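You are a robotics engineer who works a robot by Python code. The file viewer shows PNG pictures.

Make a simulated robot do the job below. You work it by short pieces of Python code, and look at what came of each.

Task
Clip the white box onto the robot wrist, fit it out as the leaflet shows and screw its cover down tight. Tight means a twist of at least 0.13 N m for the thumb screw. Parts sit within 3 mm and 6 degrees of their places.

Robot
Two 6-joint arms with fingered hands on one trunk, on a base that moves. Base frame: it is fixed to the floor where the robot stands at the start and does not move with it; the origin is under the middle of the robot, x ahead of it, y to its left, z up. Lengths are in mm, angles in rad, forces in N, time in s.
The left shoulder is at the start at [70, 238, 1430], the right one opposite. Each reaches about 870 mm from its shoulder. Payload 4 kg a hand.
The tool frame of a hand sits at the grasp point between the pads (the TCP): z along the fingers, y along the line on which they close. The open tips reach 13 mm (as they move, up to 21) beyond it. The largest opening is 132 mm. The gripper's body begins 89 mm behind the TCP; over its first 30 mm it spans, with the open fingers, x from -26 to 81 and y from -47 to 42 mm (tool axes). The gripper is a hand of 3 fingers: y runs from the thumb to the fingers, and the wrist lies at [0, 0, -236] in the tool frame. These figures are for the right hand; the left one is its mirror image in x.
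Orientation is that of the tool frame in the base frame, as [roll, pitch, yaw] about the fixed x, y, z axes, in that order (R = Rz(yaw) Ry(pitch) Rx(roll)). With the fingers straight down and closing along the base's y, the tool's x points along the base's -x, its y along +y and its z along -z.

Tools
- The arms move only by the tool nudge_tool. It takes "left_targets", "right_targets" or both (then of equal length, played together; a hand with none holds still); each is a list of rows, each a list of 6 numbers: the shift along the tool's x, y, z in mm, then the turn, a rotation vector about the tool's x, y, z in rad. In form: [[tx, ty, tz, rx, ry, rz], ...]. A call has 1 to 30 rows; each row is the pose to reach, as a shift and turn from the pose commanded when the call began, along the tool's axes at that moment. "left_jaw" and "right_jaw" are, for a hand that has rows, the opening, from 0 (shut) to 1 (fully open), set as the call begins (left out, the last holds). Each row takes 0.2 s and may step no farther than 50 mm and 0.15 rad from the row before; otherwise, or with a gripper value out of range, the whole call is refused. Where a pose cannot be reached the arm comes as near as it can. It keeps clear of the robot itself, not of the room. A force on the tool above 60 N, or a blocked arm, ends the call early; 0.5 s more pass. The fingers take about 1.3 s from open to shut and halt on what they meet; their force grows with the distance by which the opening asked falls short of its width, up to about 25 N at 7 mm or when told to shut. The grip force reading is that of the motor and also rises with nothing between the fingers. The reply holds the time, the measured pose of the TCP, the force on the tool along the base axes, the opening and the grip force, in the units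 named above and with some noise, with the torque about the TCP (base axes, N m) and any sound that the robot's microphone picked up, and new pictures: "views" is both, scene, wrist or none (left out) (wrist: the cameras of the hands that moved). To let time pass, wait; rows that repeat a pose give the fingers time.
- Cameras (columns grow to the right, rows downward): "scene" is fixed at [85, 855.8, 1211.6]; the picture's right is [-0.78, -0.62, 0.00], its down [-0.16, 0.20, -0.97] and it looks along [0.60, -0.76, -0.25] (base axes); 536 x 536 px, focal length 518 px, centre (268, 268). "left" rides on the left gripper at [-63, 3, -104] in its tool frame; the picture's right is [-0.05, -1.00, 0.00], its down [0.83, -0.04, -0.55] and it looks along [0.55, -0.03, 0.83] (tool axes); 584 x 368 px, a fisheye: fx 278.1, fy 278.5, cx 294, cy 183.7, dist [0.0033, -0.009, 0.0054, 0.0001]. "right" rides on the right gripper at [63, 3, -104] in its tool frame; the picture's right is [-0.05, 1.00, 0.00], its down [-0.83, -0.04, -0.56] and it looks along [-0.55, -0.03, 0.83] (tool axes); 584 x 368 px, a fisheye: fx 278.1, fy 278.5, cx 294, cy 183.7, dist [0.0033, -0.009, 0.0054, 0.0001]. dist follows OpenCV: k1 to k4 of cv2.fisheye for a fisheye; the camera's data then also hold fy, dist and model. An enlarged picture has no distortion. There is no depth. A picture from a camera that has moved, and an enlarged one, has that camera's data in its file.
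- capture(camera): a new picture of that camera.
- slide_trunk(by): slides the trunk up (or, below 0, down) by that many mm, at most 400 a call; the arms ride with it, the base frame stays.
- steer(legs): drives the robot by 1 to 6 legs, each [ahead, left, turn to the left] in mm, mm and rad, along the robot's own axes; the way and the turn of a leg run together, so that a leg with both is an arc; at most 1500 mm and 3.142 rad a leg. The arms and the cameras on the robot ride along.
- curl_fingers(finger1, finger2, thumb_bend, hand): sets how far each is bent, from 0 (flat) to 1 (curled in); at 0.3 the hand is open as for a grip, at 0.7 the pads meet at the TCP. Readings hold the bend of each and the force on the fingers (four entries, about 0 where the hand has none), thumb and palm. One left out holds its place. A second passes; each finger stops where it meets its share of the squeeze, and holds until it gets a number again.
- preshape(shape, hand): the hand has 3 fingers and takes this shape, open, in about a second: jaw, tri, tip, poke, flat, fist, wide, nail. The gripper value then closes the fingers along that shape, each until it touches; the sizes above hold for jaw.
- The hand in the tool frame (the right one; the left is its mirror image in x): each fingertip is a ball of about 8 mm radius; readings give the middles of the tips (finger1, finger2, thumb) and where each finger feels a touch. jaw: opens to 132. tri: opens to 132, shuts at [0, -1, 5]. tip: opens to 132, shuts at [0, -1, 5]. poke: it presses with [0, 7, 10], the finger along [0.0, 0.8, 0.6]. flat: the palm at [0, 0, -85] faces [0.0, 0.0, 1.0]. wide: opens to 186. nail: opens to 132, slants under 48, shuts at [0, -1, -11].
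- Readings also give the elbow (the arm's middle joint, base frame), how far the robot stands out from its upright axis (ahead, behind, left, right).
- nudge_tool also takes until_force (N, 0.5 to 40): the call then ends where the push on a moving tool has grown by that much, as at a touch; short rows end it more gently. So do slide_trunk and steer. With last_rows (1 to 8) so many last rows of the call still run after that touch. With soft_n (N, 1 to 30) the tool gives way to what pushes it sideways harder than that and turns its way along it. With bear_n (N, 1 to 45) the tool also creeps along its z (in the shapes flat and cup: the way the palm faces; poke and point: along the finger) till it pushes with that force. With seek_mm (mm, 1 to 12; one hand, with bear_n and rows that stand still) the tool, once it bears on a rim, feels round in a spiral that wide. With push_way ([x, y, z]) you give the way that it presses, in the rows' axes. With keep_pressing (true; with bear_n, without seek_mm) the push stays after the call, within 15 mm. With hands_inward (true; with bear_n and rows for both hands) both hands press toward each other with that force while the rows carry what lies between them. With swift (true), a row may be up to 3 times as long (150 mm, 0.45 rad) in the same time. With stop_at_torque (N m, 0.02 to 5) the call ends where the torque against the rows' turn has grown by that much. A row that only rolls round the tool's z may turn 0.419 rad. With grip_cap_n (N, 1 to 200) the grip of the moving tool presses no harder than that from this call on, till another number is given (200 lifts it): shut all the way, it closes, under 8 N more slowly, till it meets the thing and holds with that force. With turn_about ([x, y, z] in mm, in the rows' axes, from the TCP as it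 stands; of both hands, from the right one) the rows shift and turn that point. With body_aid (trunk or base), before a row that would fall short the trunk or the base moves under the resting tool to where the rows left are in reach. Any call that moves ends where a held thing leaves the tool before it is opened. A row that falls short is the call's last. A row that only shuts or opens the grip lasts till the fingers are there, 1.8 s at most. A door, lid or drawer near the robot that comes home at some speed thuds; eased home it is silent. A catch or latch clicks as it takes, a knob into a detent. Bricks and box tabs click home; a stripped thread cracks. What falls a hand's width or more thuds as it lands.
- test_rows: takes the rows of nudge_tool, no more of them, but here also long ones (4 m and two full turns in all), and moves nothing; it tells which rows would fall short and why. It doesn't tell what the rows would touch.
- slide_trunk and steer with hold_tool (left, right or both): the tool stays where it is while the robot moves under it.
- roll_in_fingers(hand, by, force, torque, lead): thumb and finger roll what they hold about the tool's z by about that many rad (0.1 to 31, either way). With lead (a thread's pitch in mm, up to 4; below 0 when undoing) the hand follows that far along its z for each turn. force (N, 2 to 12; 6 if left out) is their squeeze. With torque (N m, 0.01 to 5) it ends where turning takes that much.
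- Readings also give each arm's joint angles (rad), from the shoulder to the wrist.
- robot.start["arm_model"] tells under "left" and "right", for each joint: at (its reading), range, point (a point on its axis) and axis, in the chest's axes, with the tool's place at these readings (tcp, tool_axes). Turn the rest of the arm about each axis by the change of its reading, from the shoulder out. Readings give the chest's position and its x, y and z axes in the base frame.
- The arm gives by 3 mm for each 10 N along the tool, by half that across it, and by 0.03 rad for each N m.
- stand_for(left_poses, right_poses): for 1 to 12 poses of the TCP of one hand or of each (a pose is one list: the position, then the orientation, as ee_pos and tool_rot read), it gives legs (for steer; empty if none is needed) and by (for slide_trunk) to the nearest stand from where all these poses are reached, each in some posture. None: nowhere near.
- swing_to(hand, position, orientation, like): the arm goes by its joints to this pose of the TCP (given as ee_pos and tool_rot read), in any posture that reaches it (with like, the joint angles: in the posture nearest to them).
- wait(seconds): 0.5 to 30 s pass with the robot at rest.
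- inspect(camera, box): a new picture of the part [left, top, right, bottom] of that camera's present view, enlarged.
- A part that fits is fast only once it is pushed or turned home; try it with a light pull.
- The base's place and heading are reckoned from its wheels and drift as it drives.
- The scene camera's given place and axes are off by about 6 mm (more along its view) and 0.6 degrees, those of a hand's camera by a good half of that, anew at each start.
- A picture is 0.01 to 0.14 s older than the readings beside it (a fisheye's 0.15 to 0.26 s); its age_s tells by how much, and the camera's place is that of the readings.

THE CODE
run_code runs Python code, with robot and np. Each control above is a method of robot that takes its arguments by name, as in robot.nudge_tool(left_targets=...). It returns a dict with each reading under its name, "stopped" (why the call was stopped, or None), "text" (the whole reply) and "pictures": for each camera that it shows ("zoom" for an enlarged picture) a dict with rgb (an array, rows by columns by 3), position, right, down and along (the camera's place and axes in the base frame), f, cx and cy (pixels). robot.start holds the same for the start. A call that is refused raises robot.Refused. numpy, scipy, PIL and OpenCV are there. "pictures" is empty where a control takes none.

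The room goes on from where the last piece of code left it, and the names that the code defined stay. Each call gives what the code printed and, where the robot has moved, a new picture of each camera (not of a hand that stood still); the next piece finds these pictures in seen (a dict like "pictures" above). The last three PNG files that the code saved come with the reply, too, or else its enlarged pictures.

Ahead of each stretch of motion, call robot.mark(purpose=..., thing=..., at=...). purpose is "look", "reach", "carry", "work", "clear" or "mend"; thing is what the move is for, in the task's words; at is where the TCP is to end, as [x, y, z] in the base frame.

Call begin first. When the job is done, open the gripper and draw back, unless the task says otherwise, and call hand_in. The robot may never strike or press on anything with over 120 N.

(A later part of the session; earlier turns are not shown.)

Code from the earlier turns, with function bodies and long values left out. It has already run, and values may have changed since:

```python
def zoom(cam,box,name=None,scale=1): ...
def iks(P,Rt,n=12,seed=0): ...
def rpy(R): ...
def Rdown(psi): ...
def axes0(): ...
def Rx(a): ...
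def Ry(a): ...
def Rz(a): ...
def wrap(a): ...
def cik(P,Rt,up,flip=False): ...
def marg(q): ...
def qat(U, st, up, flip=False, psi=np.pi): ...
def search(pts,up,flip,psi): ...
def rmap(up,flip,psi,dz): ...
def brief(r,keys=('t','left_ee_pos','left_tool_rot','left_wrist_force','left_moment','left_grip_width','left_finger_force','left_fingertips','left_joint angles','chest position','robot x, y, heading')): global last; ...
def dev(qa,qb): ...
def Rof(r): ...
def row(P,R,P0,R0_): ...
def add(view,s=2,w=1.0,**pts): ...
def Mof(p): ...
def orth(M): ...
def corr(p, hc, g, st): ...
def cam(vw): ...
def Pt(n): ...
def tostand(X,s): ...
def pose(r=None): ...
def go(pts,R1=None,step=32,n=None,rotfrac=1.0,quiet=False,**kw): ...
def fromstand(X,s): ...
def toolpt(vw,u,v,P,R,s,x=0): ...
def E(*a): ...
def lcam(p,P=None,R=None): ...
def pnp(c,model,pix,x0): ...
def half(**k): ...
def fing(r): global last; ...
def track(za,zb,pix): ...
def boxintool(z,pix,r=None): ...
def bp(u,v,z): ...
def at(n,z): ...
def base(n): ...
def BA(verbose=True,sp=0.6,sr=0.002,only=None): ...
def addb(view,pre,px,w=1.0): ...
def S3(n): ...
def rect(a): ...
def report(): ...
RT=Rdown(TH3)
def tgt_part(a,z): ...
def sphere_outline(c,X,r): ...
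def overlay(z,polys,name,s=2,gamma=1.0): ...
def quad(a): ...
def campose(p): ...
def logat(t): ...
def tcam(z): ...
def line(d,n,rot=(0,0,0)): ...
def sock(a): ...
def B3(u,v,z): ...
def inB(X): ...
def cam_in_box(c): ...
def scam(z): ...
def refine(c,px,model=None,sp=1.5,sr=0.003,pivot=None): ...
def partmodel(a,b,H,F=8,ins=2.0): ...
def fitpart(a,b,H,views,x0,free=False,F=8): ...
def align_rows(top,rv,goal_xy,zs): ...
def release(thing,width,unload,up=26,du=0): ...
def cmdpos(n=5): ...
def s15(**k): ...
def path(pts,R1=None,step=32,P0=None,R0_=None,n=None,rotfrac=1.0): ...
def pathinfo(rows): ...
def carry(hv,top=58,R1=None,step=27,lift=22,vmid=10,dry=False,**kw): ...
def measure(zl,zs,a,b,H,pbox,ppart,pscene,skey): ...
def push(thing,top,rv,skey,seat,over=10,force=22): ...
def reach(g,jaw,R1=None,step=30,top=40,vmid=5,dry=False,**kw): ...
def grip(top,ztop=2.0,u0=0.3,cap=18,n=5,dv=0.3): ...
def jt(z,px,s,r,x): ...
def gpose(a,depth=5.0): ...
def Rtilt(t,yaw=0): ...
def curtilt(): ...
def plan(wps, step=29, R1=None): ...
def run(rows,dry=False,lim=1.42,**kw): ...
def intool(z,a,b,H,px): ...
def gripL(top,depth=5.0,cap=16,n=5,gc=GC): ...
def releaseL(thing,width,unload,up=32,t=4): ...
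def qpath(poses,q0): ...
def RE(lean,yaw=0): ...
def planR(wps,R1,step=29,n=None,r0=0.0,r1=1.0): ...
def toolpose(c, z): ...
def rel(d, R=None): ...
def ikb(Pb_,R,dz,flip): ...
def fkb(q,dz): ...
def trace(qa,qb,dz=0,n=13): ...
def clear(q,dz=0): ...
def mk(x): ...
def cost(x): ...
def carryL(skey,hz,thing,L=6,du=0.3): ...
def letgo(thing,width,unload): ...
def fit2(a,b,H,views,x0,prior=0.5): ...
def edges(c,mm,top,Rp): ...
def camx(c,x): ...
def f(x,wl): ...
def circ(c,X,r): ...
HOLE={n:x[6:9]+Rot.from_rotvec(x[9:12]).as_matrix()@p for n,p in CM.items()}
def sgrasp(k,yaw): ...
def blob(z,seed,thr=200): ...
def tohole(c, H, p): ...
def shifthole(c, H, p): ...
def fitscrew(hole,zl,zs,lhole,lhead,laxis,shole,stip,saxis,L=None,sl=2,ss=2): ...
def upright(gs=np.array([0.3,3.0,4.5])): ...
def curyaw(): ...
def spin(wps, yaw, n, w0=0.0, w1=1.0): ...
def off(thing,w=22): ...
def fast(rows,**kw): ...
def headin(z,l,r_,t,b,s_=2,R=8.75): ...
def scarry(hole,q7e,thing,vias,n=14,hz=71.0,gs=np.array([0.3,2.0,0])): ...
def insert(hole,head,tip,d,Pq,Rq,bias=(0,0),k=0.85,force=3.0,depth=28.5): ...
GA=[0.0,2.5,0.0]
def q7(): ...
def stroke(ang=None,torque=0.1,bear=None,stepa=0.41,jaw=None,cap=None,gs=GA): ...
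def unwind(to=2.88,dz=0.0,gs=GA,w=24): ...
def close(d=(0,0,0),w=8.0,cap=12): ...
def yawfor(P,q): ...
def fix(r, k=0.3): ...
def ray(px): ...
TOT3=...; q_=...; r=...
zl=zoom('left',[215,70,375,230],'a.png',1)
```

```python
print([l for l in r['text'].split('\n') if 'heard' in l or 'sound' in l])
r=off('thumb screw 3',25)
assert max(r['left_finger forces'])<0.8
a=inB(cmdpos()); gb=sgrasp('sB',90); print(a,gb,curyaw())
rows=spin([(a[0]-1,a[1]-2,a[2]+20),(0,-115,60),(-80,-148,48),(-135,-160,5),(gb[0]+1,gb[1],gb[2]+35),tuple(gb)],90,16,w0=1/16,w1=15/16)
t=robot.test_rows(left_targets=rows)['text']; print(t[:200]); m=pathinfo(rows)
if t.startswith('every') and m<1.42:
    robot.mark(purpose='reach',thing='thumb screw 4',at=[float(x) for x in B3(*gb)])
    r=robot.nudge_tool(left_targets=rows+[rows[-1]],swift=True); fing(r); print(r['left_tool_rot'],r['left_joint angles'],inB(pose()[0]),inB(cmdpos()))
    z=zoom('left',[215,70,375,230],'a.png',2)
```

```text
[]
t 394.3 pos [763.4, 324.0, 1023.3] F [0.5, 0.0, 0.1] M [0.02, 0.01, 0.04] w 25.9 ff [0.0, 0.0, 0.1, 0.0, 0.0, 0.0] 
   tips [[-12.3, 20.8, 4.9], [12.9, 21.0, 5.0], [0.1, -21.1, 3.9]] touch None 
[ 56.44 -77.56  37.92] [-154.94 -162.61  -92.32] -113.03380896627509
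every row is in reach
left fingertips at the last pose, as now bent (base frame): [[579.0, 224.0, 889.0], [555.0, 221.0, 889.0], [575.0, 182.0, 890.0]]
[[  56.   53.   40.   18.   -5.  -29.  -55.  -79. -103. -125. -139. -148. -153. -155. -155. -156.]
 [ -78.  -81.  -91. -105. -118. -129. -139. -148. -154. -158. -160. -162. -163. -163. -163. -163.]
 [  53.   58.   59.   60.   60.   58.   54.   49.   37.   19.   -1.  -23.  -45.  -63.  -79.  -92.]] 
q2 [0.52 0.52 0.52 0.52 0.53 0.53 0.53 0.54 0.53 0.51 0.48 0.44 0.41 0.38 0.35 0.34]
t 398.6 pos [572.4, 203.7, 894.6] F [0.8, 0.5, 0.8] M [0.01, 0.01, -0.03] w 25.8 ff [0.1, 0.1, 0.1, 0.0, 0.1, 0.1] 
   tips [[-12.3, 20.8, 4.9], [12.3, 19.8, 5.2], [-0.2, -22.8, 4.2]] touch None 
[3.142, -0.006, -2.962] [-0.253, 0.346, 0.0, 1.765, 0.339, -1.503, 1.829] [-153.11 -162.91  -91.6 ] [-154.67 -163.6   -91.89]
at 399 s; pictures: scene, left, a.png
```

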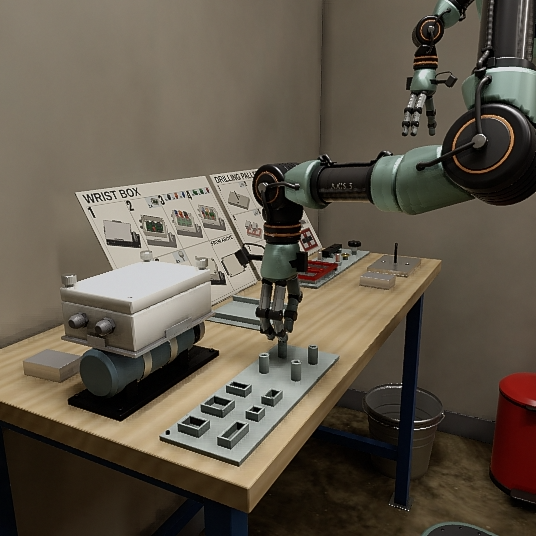

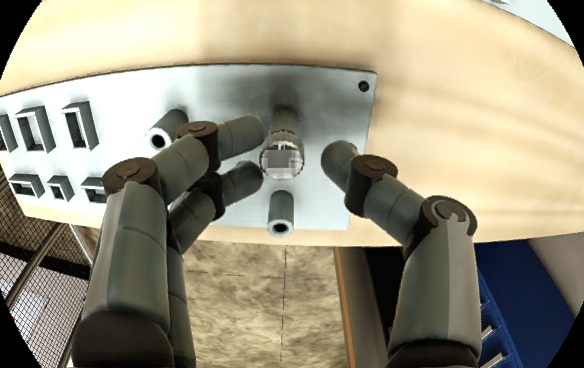

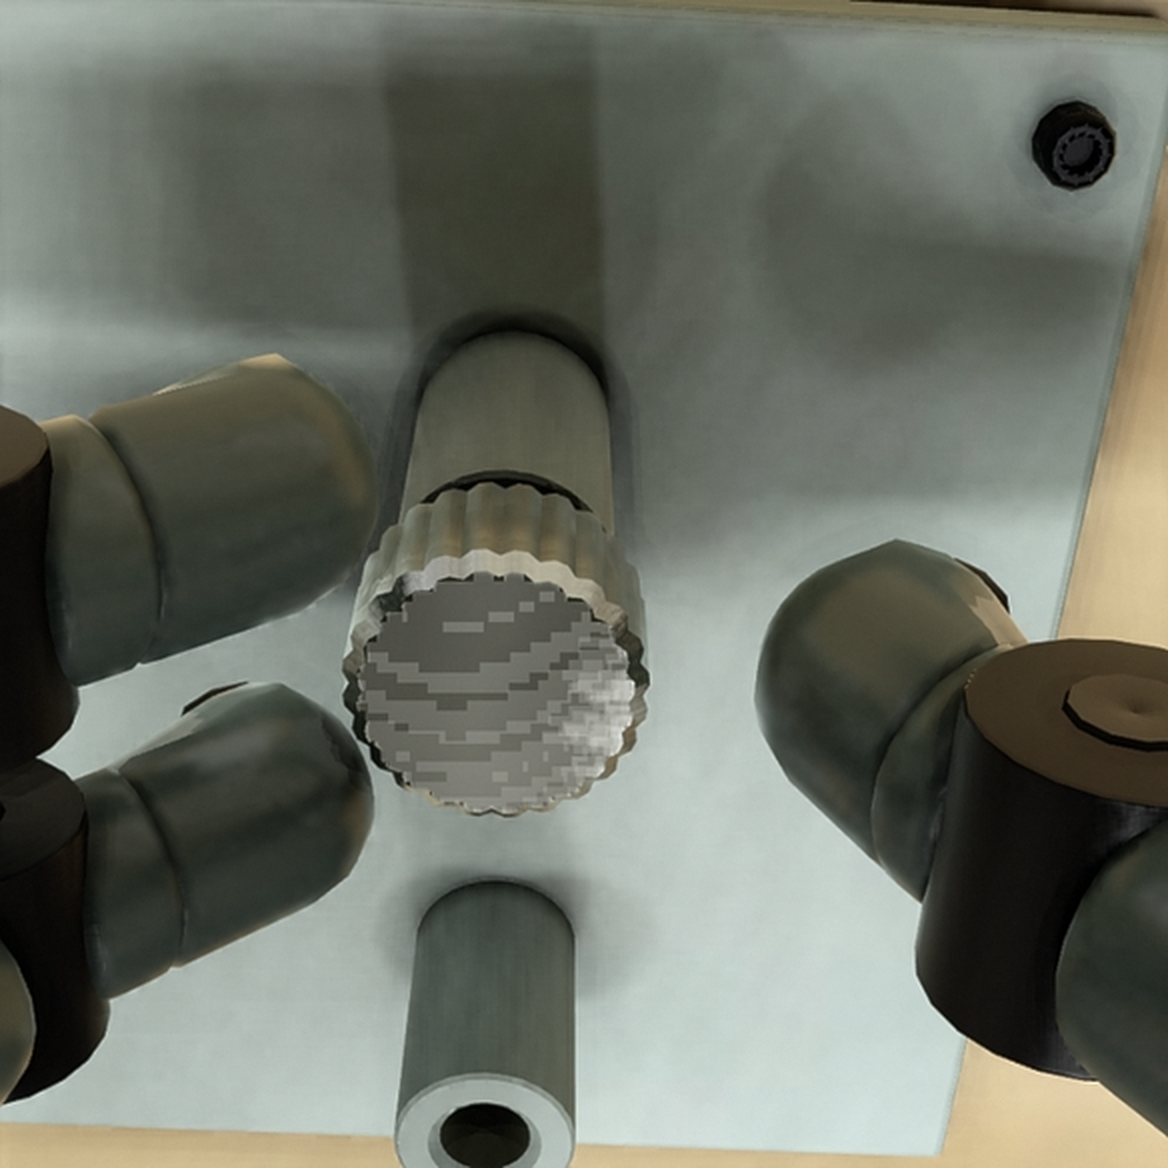

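```python
h=headin(z,356,636,574,811)[0]; print(h)
r=robot.nudge_tool(left_targets=[[-0.6,1.9,0.8,0,0,0]]*4,left_jaw=8/132,grip_cap_n=12); fing(r)
z=zoom('left',[215,70,375,230],'a.png',1)
print(ikb(HOLE['hmp']+[0,0,50],RT,0,True))
rows=scarry('hmp',2.8,'thumb screw 4',[(-150,-135,-15),(-135,-70,40),(-100,10,76)],n=14); run(rows,dry=True)
```

```text
[-0.84  4.67  0.68]
t 399.9 pos [571.0, 205.0, 894.2] F [-0.22, -0.18, 0.16] M [0.02, 0.01, 0.02] w 13.7 ff [2.2, 3.8, 0.0, 0.0, 6.2, 0.0] 
   tips [[-11.7, 13.7, 3.6], [11.9, 14.6, 5.2], [-0.4, -13.5, 3.1]] touch [[-7.1, 9.8, 4.0], [6.4, 10.8, 4.3], [2.2, -7.8, 4.0]] 
[-0.14  1.18  0.    1.47  1.2  -1.39  0.09]
Traceback (most recent call last):
  File "code213", line 5, in <module>
    rows=scarry('hmp',2.8,'thumb screw 4',[(-150,-135,-15),(-135,-70,40),(-100,10,76)],n=14); run(rows,dry=True)
  File "code179", line 11, in scarry
    P=f_(si*d[-1]); y=np.degrees(q70+(q7e-q70)*wi-ikb(P,RT,0,True)[6]); y=np.clip(y,yp-8,yp+8); yp=y; ys.append(round(y))
                                                  ~~~~~~~~~~~~~~~~^^^
TypeError: 'NoneType' object is not subscriptable
at 400 s; pictures: scene, left, a.png
```

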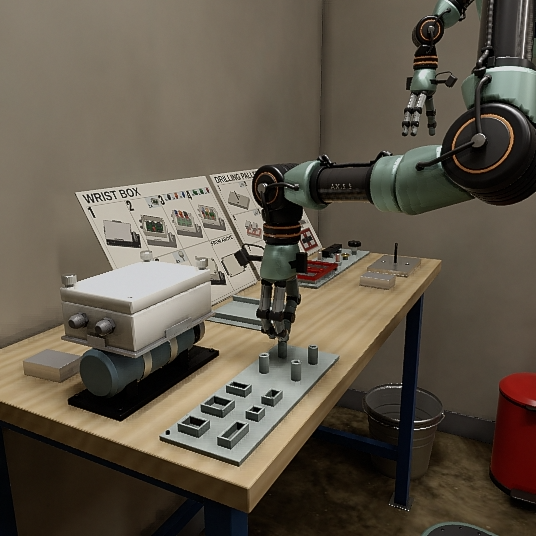

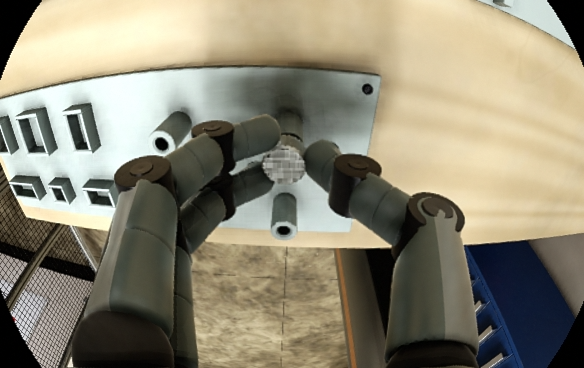

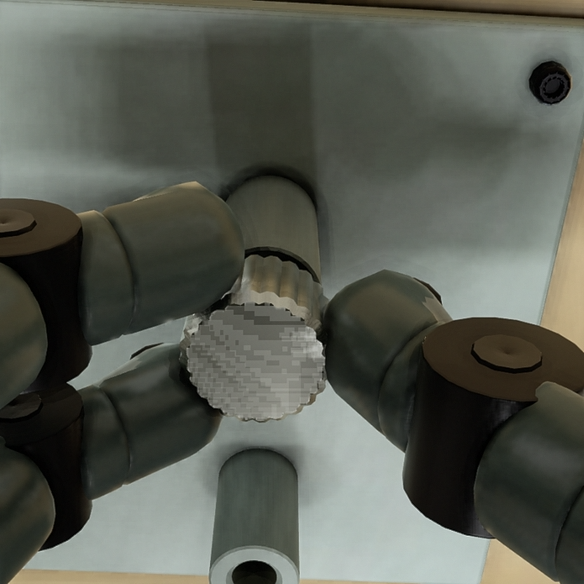

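```python
for z_ in (45,60,72,82):
    print('z',z_)
    for u_ in (-150,-120,-90,-70,-55,-40,-20):
        print(u_,[ (lambda q:None if q is None else round(float(q[1]),2))(ikb(np.array([u_,v_,z_],float),RT,0,True)) for v_ in (-140,-110,-80,-50,-20,10,40,60,80)])
```

```text
z 45
-150 [0.72, 0.91, 1.12, 1.39, None, None, None, None, None]
-120 [0.65, 0.8, 0.95, 1.11, 1.27, 1.51, None, None, None]
-90 [0.58, 0.71, 0.84, 0.95, 1.06, 1.16, 1.24, 1.28, 1.31]
-70 [0.55, 0.66, 0.77, 0.87, 0.97, 1.05, 1.11, 1.14, 1.17]
-55 [0.52, 0.63, 0.73, 0.82, 0.91, 0.98, 1.04, 1.07, 1.09]
-40 [0.5, 0.6, 0.69, 0.78, 0.85, 0.92, 0.97, 1.0, 1.02]
-20 [0.47, 0.56, 0.64, 0.72, 0.79, 0.85, 0.9, 0.93, 0.95]
z 60
-150 [0.77, 0.98, 1.23, None, None, None, None, None, None]
-120 [0.68, 0.85, 1.02, 1.2, 1.45, None, None, None, None]
-90 [0.61, 0.75, 0.88, 1.01, 1.13, 1.24, 1.35, 1.41, 1.46]
-70 [0.57, 0.69, 0.81, 0.92, 1.02, 1.1, 1.17, 1.21, 1.24]
-55 [0.54, 0.65, 0.76, 0.86, 0.95, 1.02, 1.09, 1.12, 1.14]
-40 [0.51, 0.62, 0.72, 0.81, 0.89, 0.96, 1.01, 1.04, 1.06]
-20 [0.48, 0.58, 0.67, 0.75, 0.82, 0.88, 0.93, 0.96, 0.98]
z 72
-150 [0.81, 1.05, 1.37, None, None, None, None, None, None]
-120 [0.71, 0.89, 1.08, 1.3, None, None, None, None, None]
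-90 [0.63, 0.78, 0.92, 1.06, 1.19, 1.33, 1.52, None, None]
-70 [0.59, 0.71, 0.84, 0.95, 1.06, 1.15, 1.23, 1.27, 1.3]
-55 [0.56, 0.67, 0.79, 0.89, 0.98, 1.06, 1.13, 1.16, 1.19]
-40 [0.53, 0.64, 0.74, 0.83, 0.92, 0.99, 1.05, 1.08, 1.1]
-20 [0.5, 0.59, 0.69, 0.77, 0.84, 0.91, 0.96, 0.99, 1.01]
z 82
-150 [0.85, 1.11, None, None, None, None, None, None, None]
-120 [0.74, 0.93, 1.13, 1.41, None, None, None, None, None]
-90 [0.65, 0.8, 0.95, 1.1, 1.25, 1.43, None, None, None]
-70 [0.6, 0.74, 0.86, 0.98, 1.1, 1.2, 1.29, 1.33, 1.37]
-55 [0.57, 0.69, 0.81, 0.91, 1.01, 1.1, 1.17, 1.2, 1.23]
-40 [0.54, 0.65, 0.76, 0.85, 0.94, 1.02, 1.08, 1.11, 1.13]
-20 [0.51, 0.61, 0.7, 0.79, 0.86, 0.93, 0.98, 1.01, 1.03]
at 400 s; pictures: none, as the robot has not moved
```

```python
rows=scarry('hmp',2.8,'thumb screw 4',[(-149,-151,-15),(-127,-108,44),(-94,-50,75),(-66,15,82)],n=15)
r=run(rows)
if r:
    zl=zoom('left',[215,70,375,230],'a.png',2); zs=zoom('scene',[96,240,166,310],'b.png',2)
```

```text
yaws [91, 92, 93, 94, 97, 101, 107, 114, 121, 128, 135, 143, 151, 154, 155] q7 start 1.87
[[-154. -154. -154. -151. -146. -139. -130. -119. -107.  -96.  -85.  -76.  -68.  -63.  -58.  -55.  -54.  -54.]
 [-162. -162. -162. -156. -145. -130. -113.  -94.  -74.  -53.  -33.  -12.    8.   28.   52.   70.   79.   80.]
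 [ -86.  -73.  -56.  -28.   -3.   21.   40.   55.   67.   74.   78.   81.   82.   82.   82.   81.   80.   71.]] 
q2 [0.35 0.37 0.39 0.46 0.55 0.67 0.8  0.91 1.01 1.08 1.13 1.16 1.18 1.2  1.21 1.21 1.21 1.17]
t 404.8 pos [625.9, 459.3, 1057.7] F [-0.3, -0.1, 0.3] M [0.01, -0.02, -0.02] w 13.2 ff [2.0, 4.3, 0.1, 0.0, 6.0, 0.1] 
   tips [[-11.7, 13.7, 3.6], [11.9, 14.6, 5.2], [0.0, -13.9, 2.7]] touch [[-7.2, 8.5, 3.9], [7.2, 9.8, 4.9], [1.4, -6.8, 3.8]] 
[3.14, 0.003, -1.821]
at 405 s; pictures: scene, left, a.png, b.png
```

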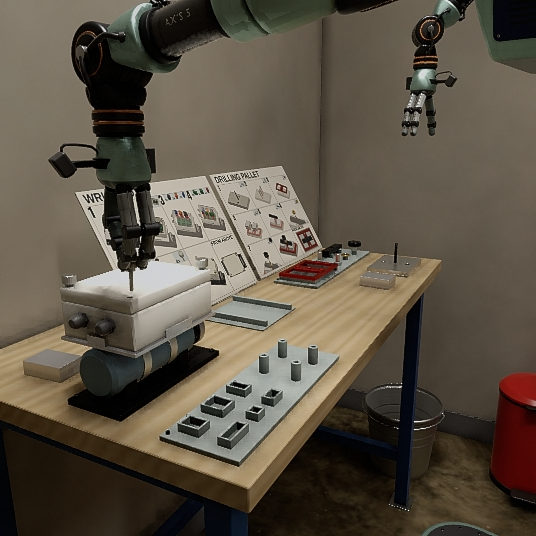

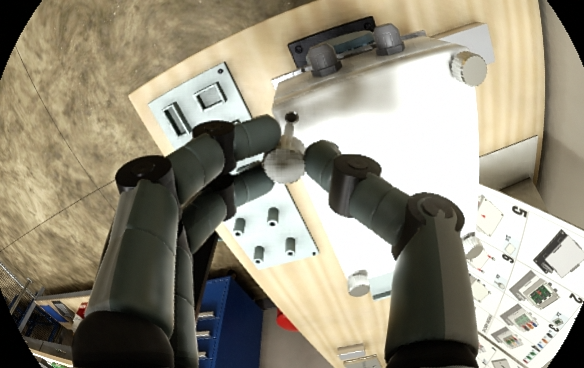

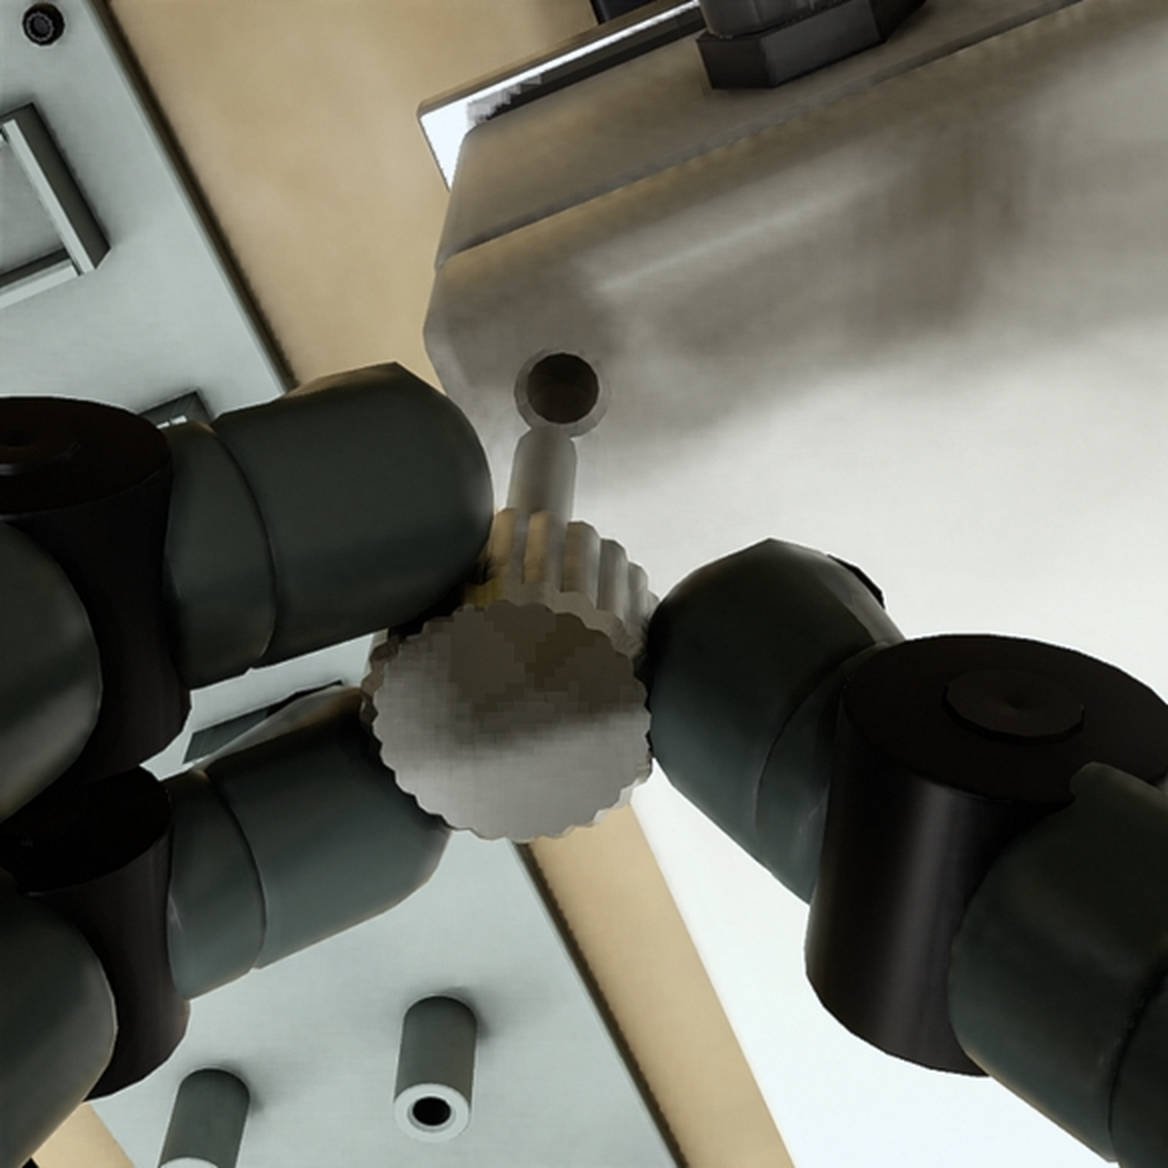

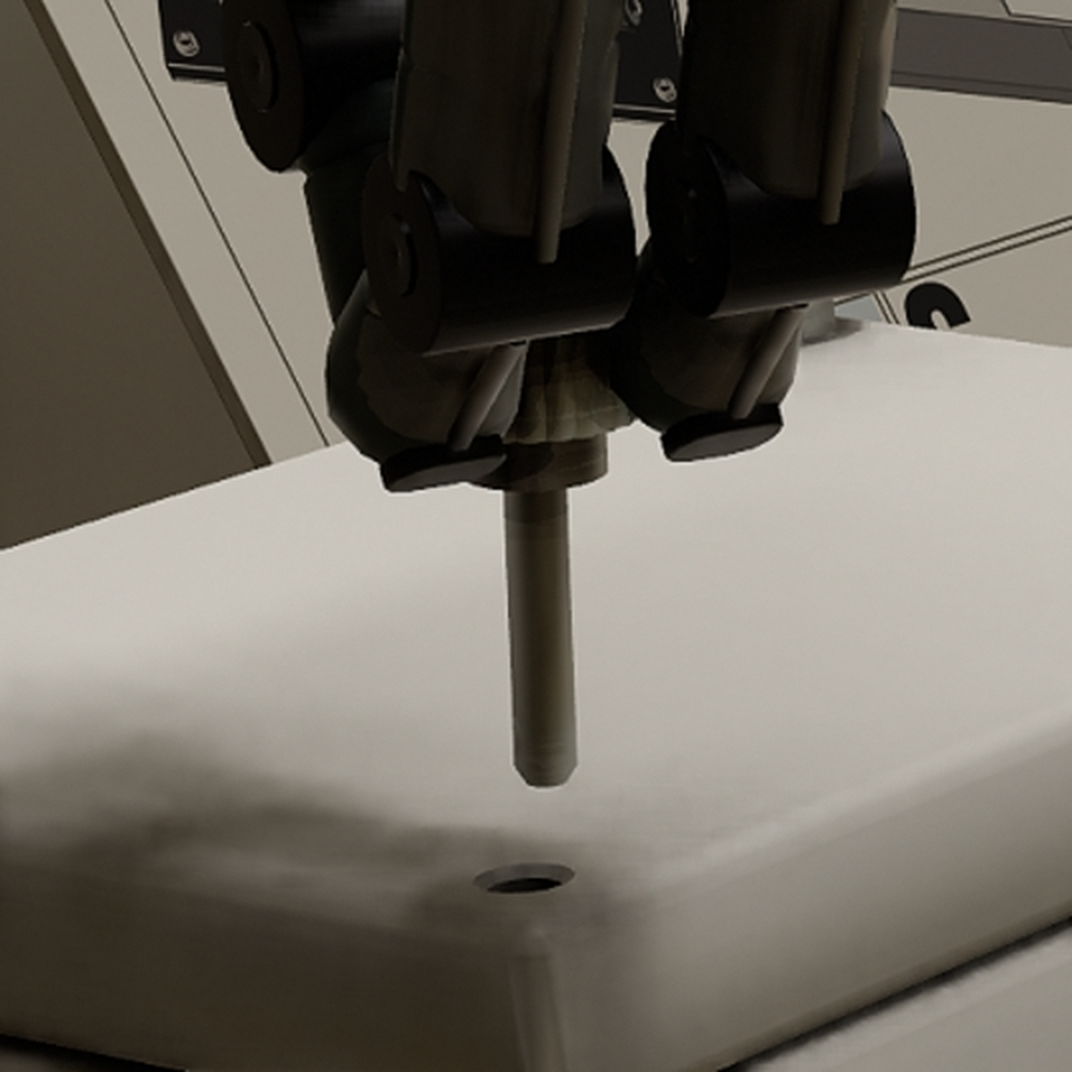

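```python
head,tip,d,Pq,Rq=fitscrew('hmp',zl,zs,(562,393),(512,721),[(546,455),(541,500)],(524,878),(546,781),[(537,520),(543,700)],L=45.3)
print(inB(pose()[0]),inB(cmdpos()),Pq)
```

```text
cam slid [-0.4  -1.32  0.51]
  cam slid [-0.56 -0.51 -0.06]
  head [-3.54 -0.83 52.92] tip [-1.97 -1.6   8.25] L 44.7 tilt deg [ 2.02 -0.99] in tool [ 0.17  3.65 -0.67] res [-0.7  1.8  2.2  1.2 -0.7  0.3 -4.4  0.3  0.2 -3. ]
[-55.19  79.18  71.5 ] [-54.52  79.63  71.3 ] [-55.74  77.95  72.33]
at 405 s; pictures: scene
```

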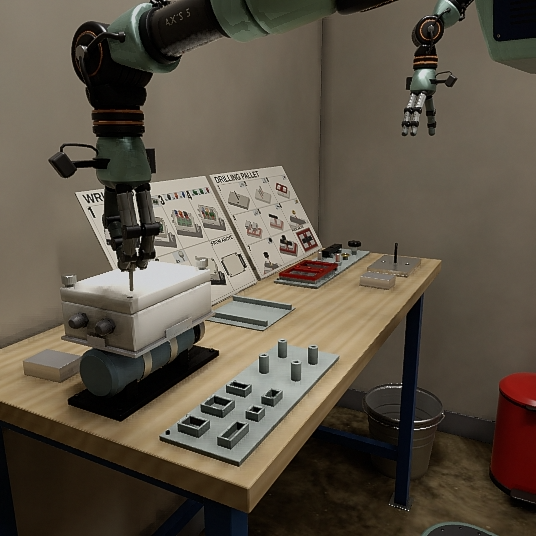

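```python
r=insert('hmp',head,tip,d,Pq,Rq,bias=(0.0,0.0))
zl=zoom('left',[215,70,375,230],'a.png',1); zs=zoom('scene',[96,250,166,320],'b.png',1)
```

```text
t 407.7 pos [629.4, 460.5, 1025.4] F [-0.7, 1.1, 0.4] M [-0.02, 0.0, 0.03] w 11.6 ff [3.0, 4.4, 0.0, 0.1, 6.0, 0.1] 
   tips [[-11.7, 9.3, 3.3], [12.5, 11.1, 2.9], [0.2, -10.2, 3.0]] touch [[-7.9, 8.0, 3.1], [8.8, 8.9, 2.8], [0.6, -7.1, 2.2]] stopped in row 12 (left hand): the force on the tool changed by as much as was asked; the commanded pose now lies on the row's line, as far along as the tool got
[] [-51.54  79.74  39.2 ] [-51.5   80.89  39.54] [-3.14, 0.0, -1.821]
at 408 s; pictures: scene, left, a.png, b.png
```

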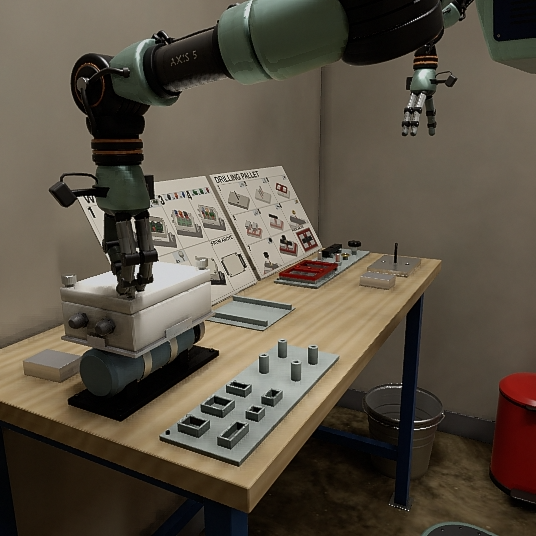

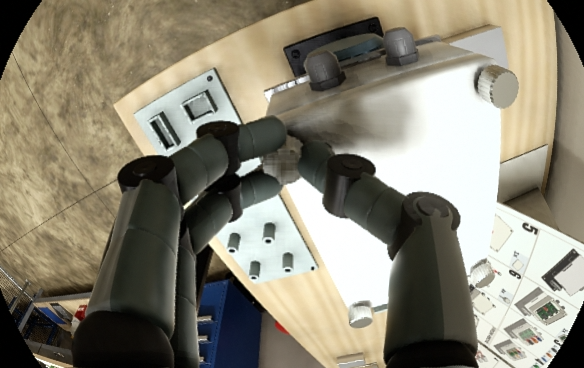

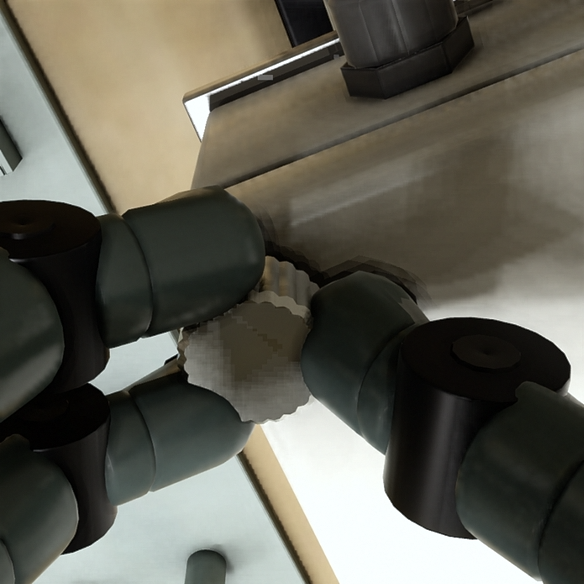

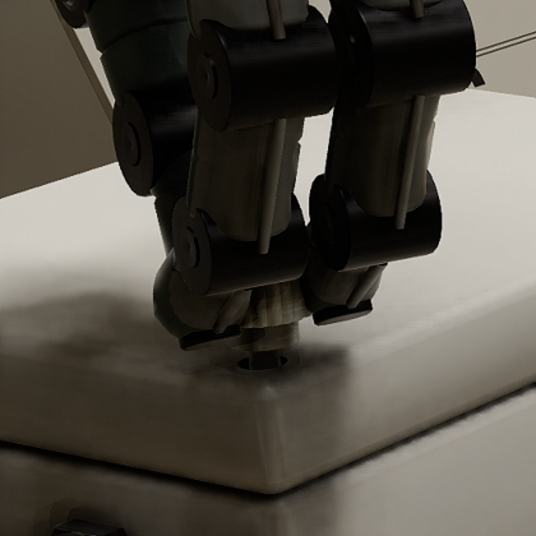

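```python
zl=zoom('left',[215,70,375,230],'a.png',2); zs=zoom('scene',[111,268,151,308],'b.png',2)
print(r['text'][:900])
```

```text
t: 407.7
left_ee_pos: [629.4, 460.5, 1025.4]
left_tool_rot: [-3.14, 0.0, -1.821]
left_wrist_force: [-0.7, 1.1, 0.4]
left_moment: [-0.02, 0.0, 0.03]
left_grip_width: 11.6
left_finger_force: 10.5
left_shape: tip
left_bend: [0.69, 0.69, 0.68]
left_finger forces: [3.0, 4.4, 0.0, 0.1, 6.0, 0.1]
left_fingertips: [[-11.7, 9.3, 3.3], [12.5, 11.1, 2.9], [0.2, -10.2, 3.0]]
left_touch: [[-7.9, 8.0, 3.1], [8.8, 8.9, 2.8], [0.6, -7.1, 2.2]]
left_joint angles: [-0.086, 1.077, 0.0, 1.403, 1.098, -1.403, 2.752]
left_elbow: [325.2, 394.0, 1329.2]
right_ee_pos: [636.9, -492.8, 1213.0]
right_tool_rot: [-3.14, -0.002, 3.128]
right_wrist_force: [0.7, 0.3, 1.3]
right_moment: [0.02, 0.04, -0.01]
right_grip_width: 131.8
right_finger_force: 0.1
right_shape: jaw
right_bend: [0.3, 0.3, 0.3]
right_finger forces: [0.0, 0.1, 0.0, 0.0, 0.0, 0.0]
right_fingertips: [[11.7, 74.2, 5.3], [-13.4, 74.3, 5.0], [0.5, -75.6, 3.
at 408 s; pictures: a.png, b.png
```

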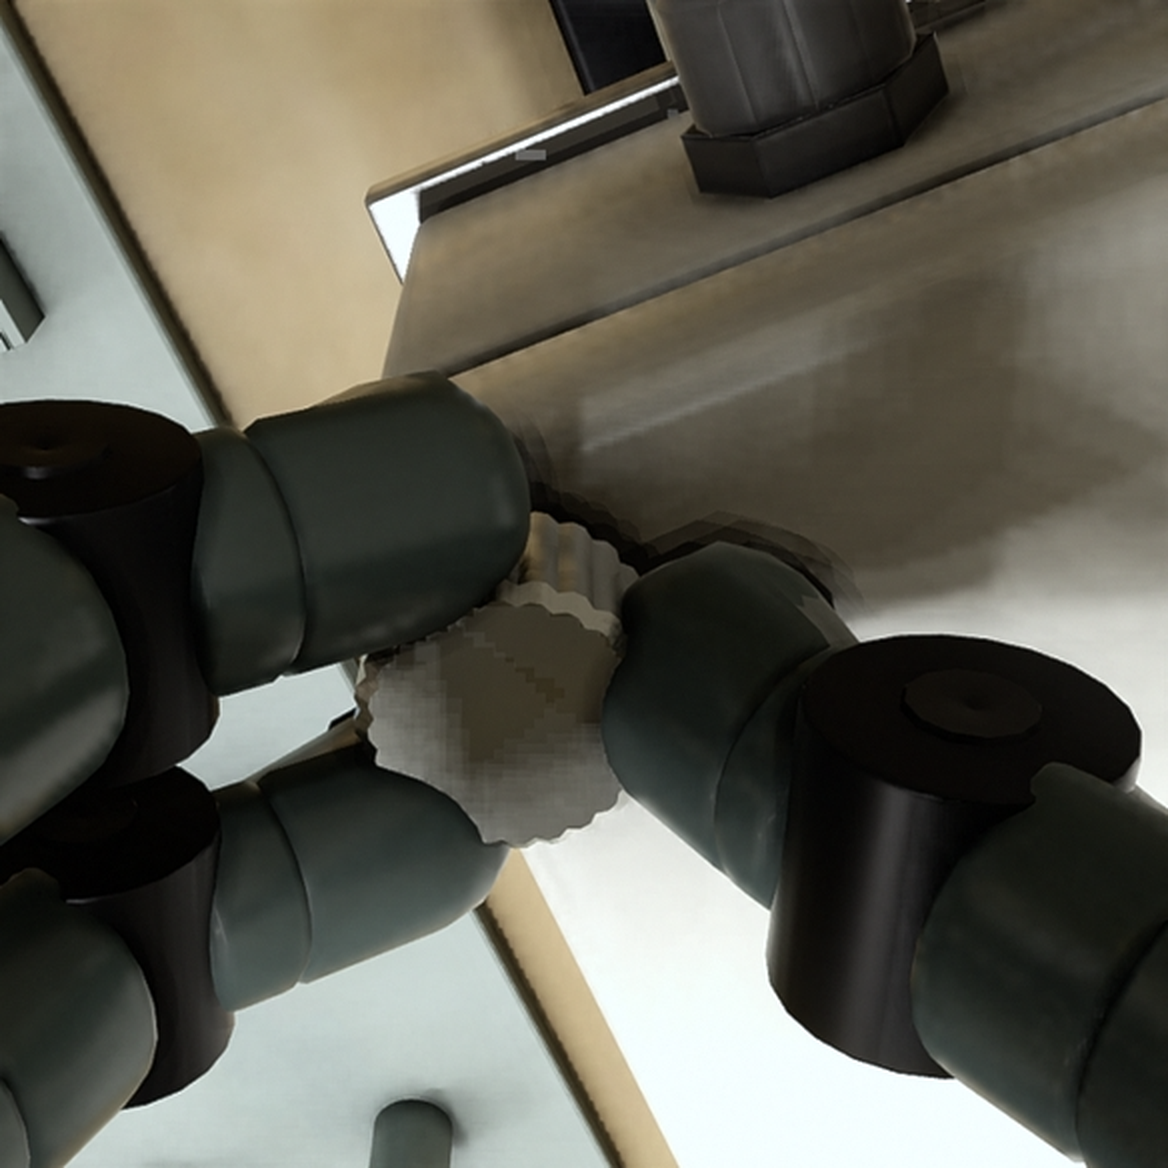

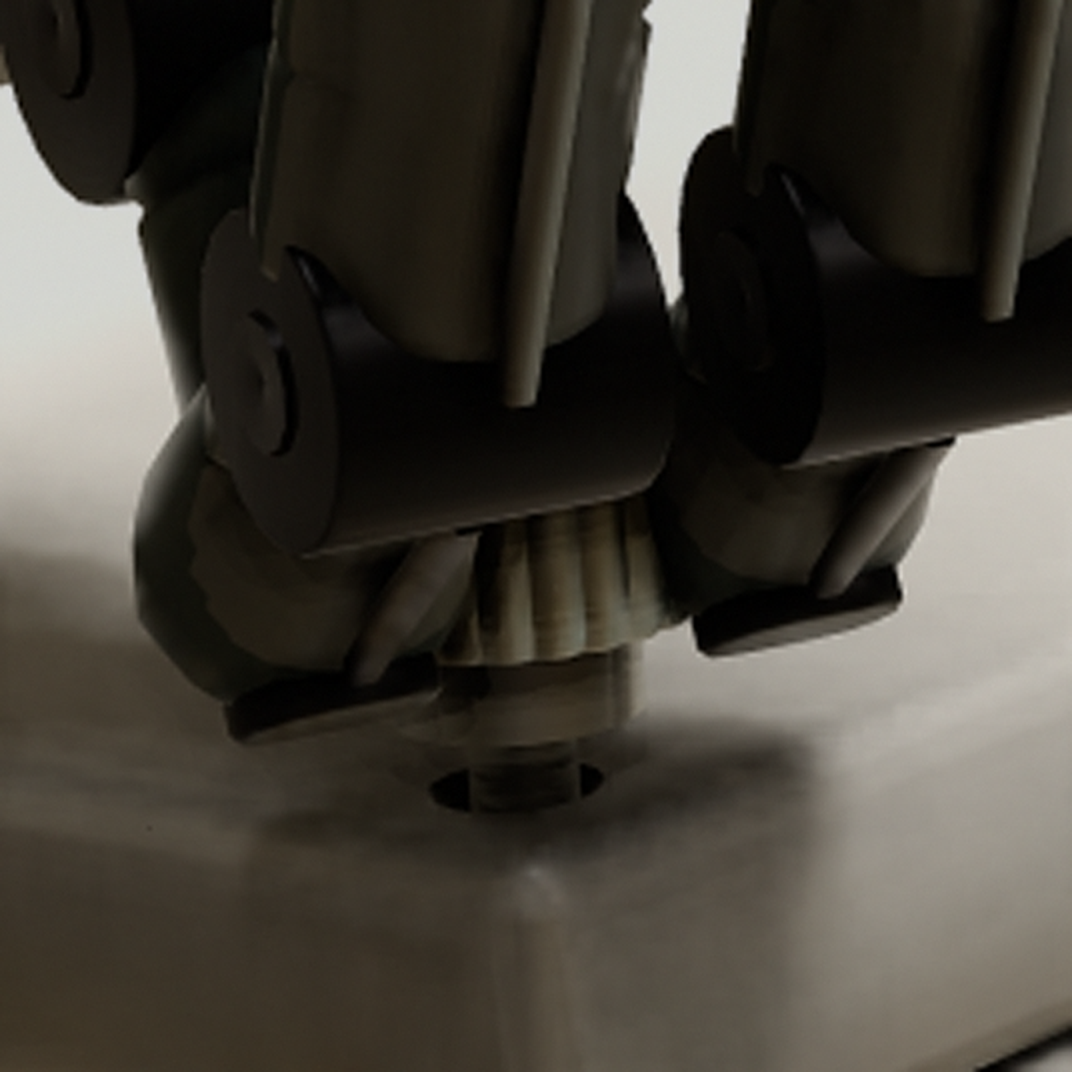

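```python
robot.mark(purpose='work',thing='thumb screw 4',at=[float(x) for x in B3(-55,80,37.5)])
q_=q7(); ang=q_+2.88; n=int(np.ceil(ang/0.41))
rows=[[0,0.9*min(1,(i+1)/2),0,0,0,ang*(i+1)/n] for i in range(n)]
try:
    r=robot.nudge_tool(left_targets=rows,turn_about=list(GA),stop_at_torque=0.1,bear_n=2.0); fing(r)
except robot.Refused as e:
    print('refused',e); r=stroke(bear=2.0)
TOT4=q_-q7(); print(TOT4,inB(cmdpos()),[l for l in r['text'].split('\n') if 'heard' in l])
zl=zoom('left',[215,70,375,230],'a.png',1); zs=zoom('scene',[111,268,151,308],'b.png',1)
```

```text
t 412.0 pos [628.2, 463.5, 1024.1] F [0.2, -0.2, 1.7] M [0.04, -0.04, -0.01] w 6.4 ff [0.5, 1.0, 0.0, 0.0, 1.5, 0.0] 
   tips [[-12.1, 13.1, 6.5], [12.5, 11.9, 5.0], [0.1, -13.7, 5.3]] touch [[-6.8, 8.8, 6.3], [7.9, 8.8, 5.3], [1.1, -6.8, 5.5]] 
5.6419999999999995 [-52.55  82.42  37.61] []
at 412 s; pictures: scene, left, a.png, b.png
```

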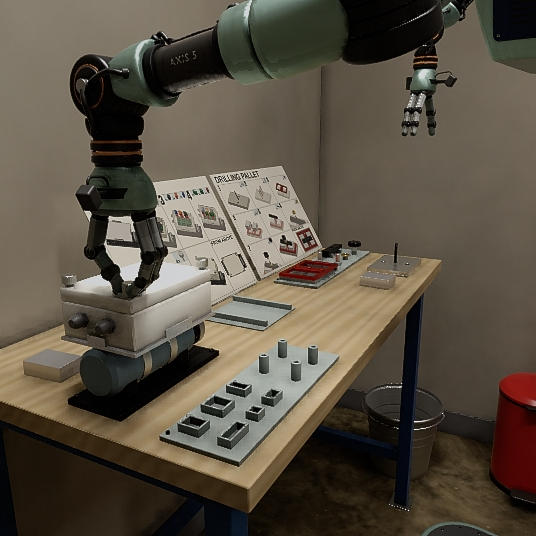

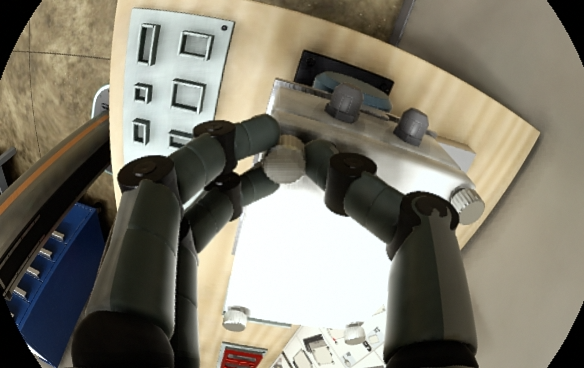

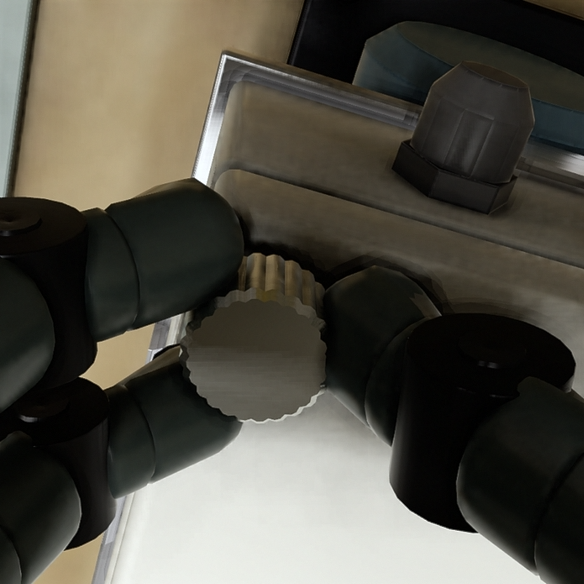

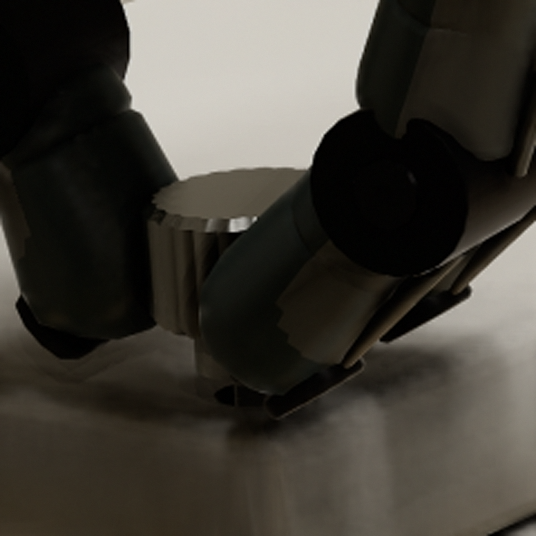

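```python
r=unwind(dz=-0.8)
zl=zoom('left',[215,70,375,230],'a.png',2); zs=zoom('scene',[111,268,151,308],'b.png',2)
```

```text
t 413.1 pos [629.2, 463.2, 1024.1] F [0.1, -0.6, -0.7] M [-0.03, 0.0, -0.02] w 21.7 ff [0.0, 0.0, 0.0, 0.0, 0.0, 0.1] 
   tips [[-11.7, 19.8, 5.9], [12.1, 20.1, 6.4], [0.0, -20.8, 5.5]] touch None 
t 416.6 pos [628.0, 461.2, 1025.1] F [0.7, 0.4, -0.6] M [-0.01, 0.01, 0.03] w 24.4 ff [0.0, 0.1, 0.0, 0.0, 0.0, 0.0] 
   tips [[-11.7, 19.8, 5.9], [12.1, 20.1, 6.4], [0.5, -20.5, 4.2]] touch None 
   q7 2.899 cmd [-52.13  81.31  38.33]
at 417 s; pictures: scene, left, a.png, b.png
```

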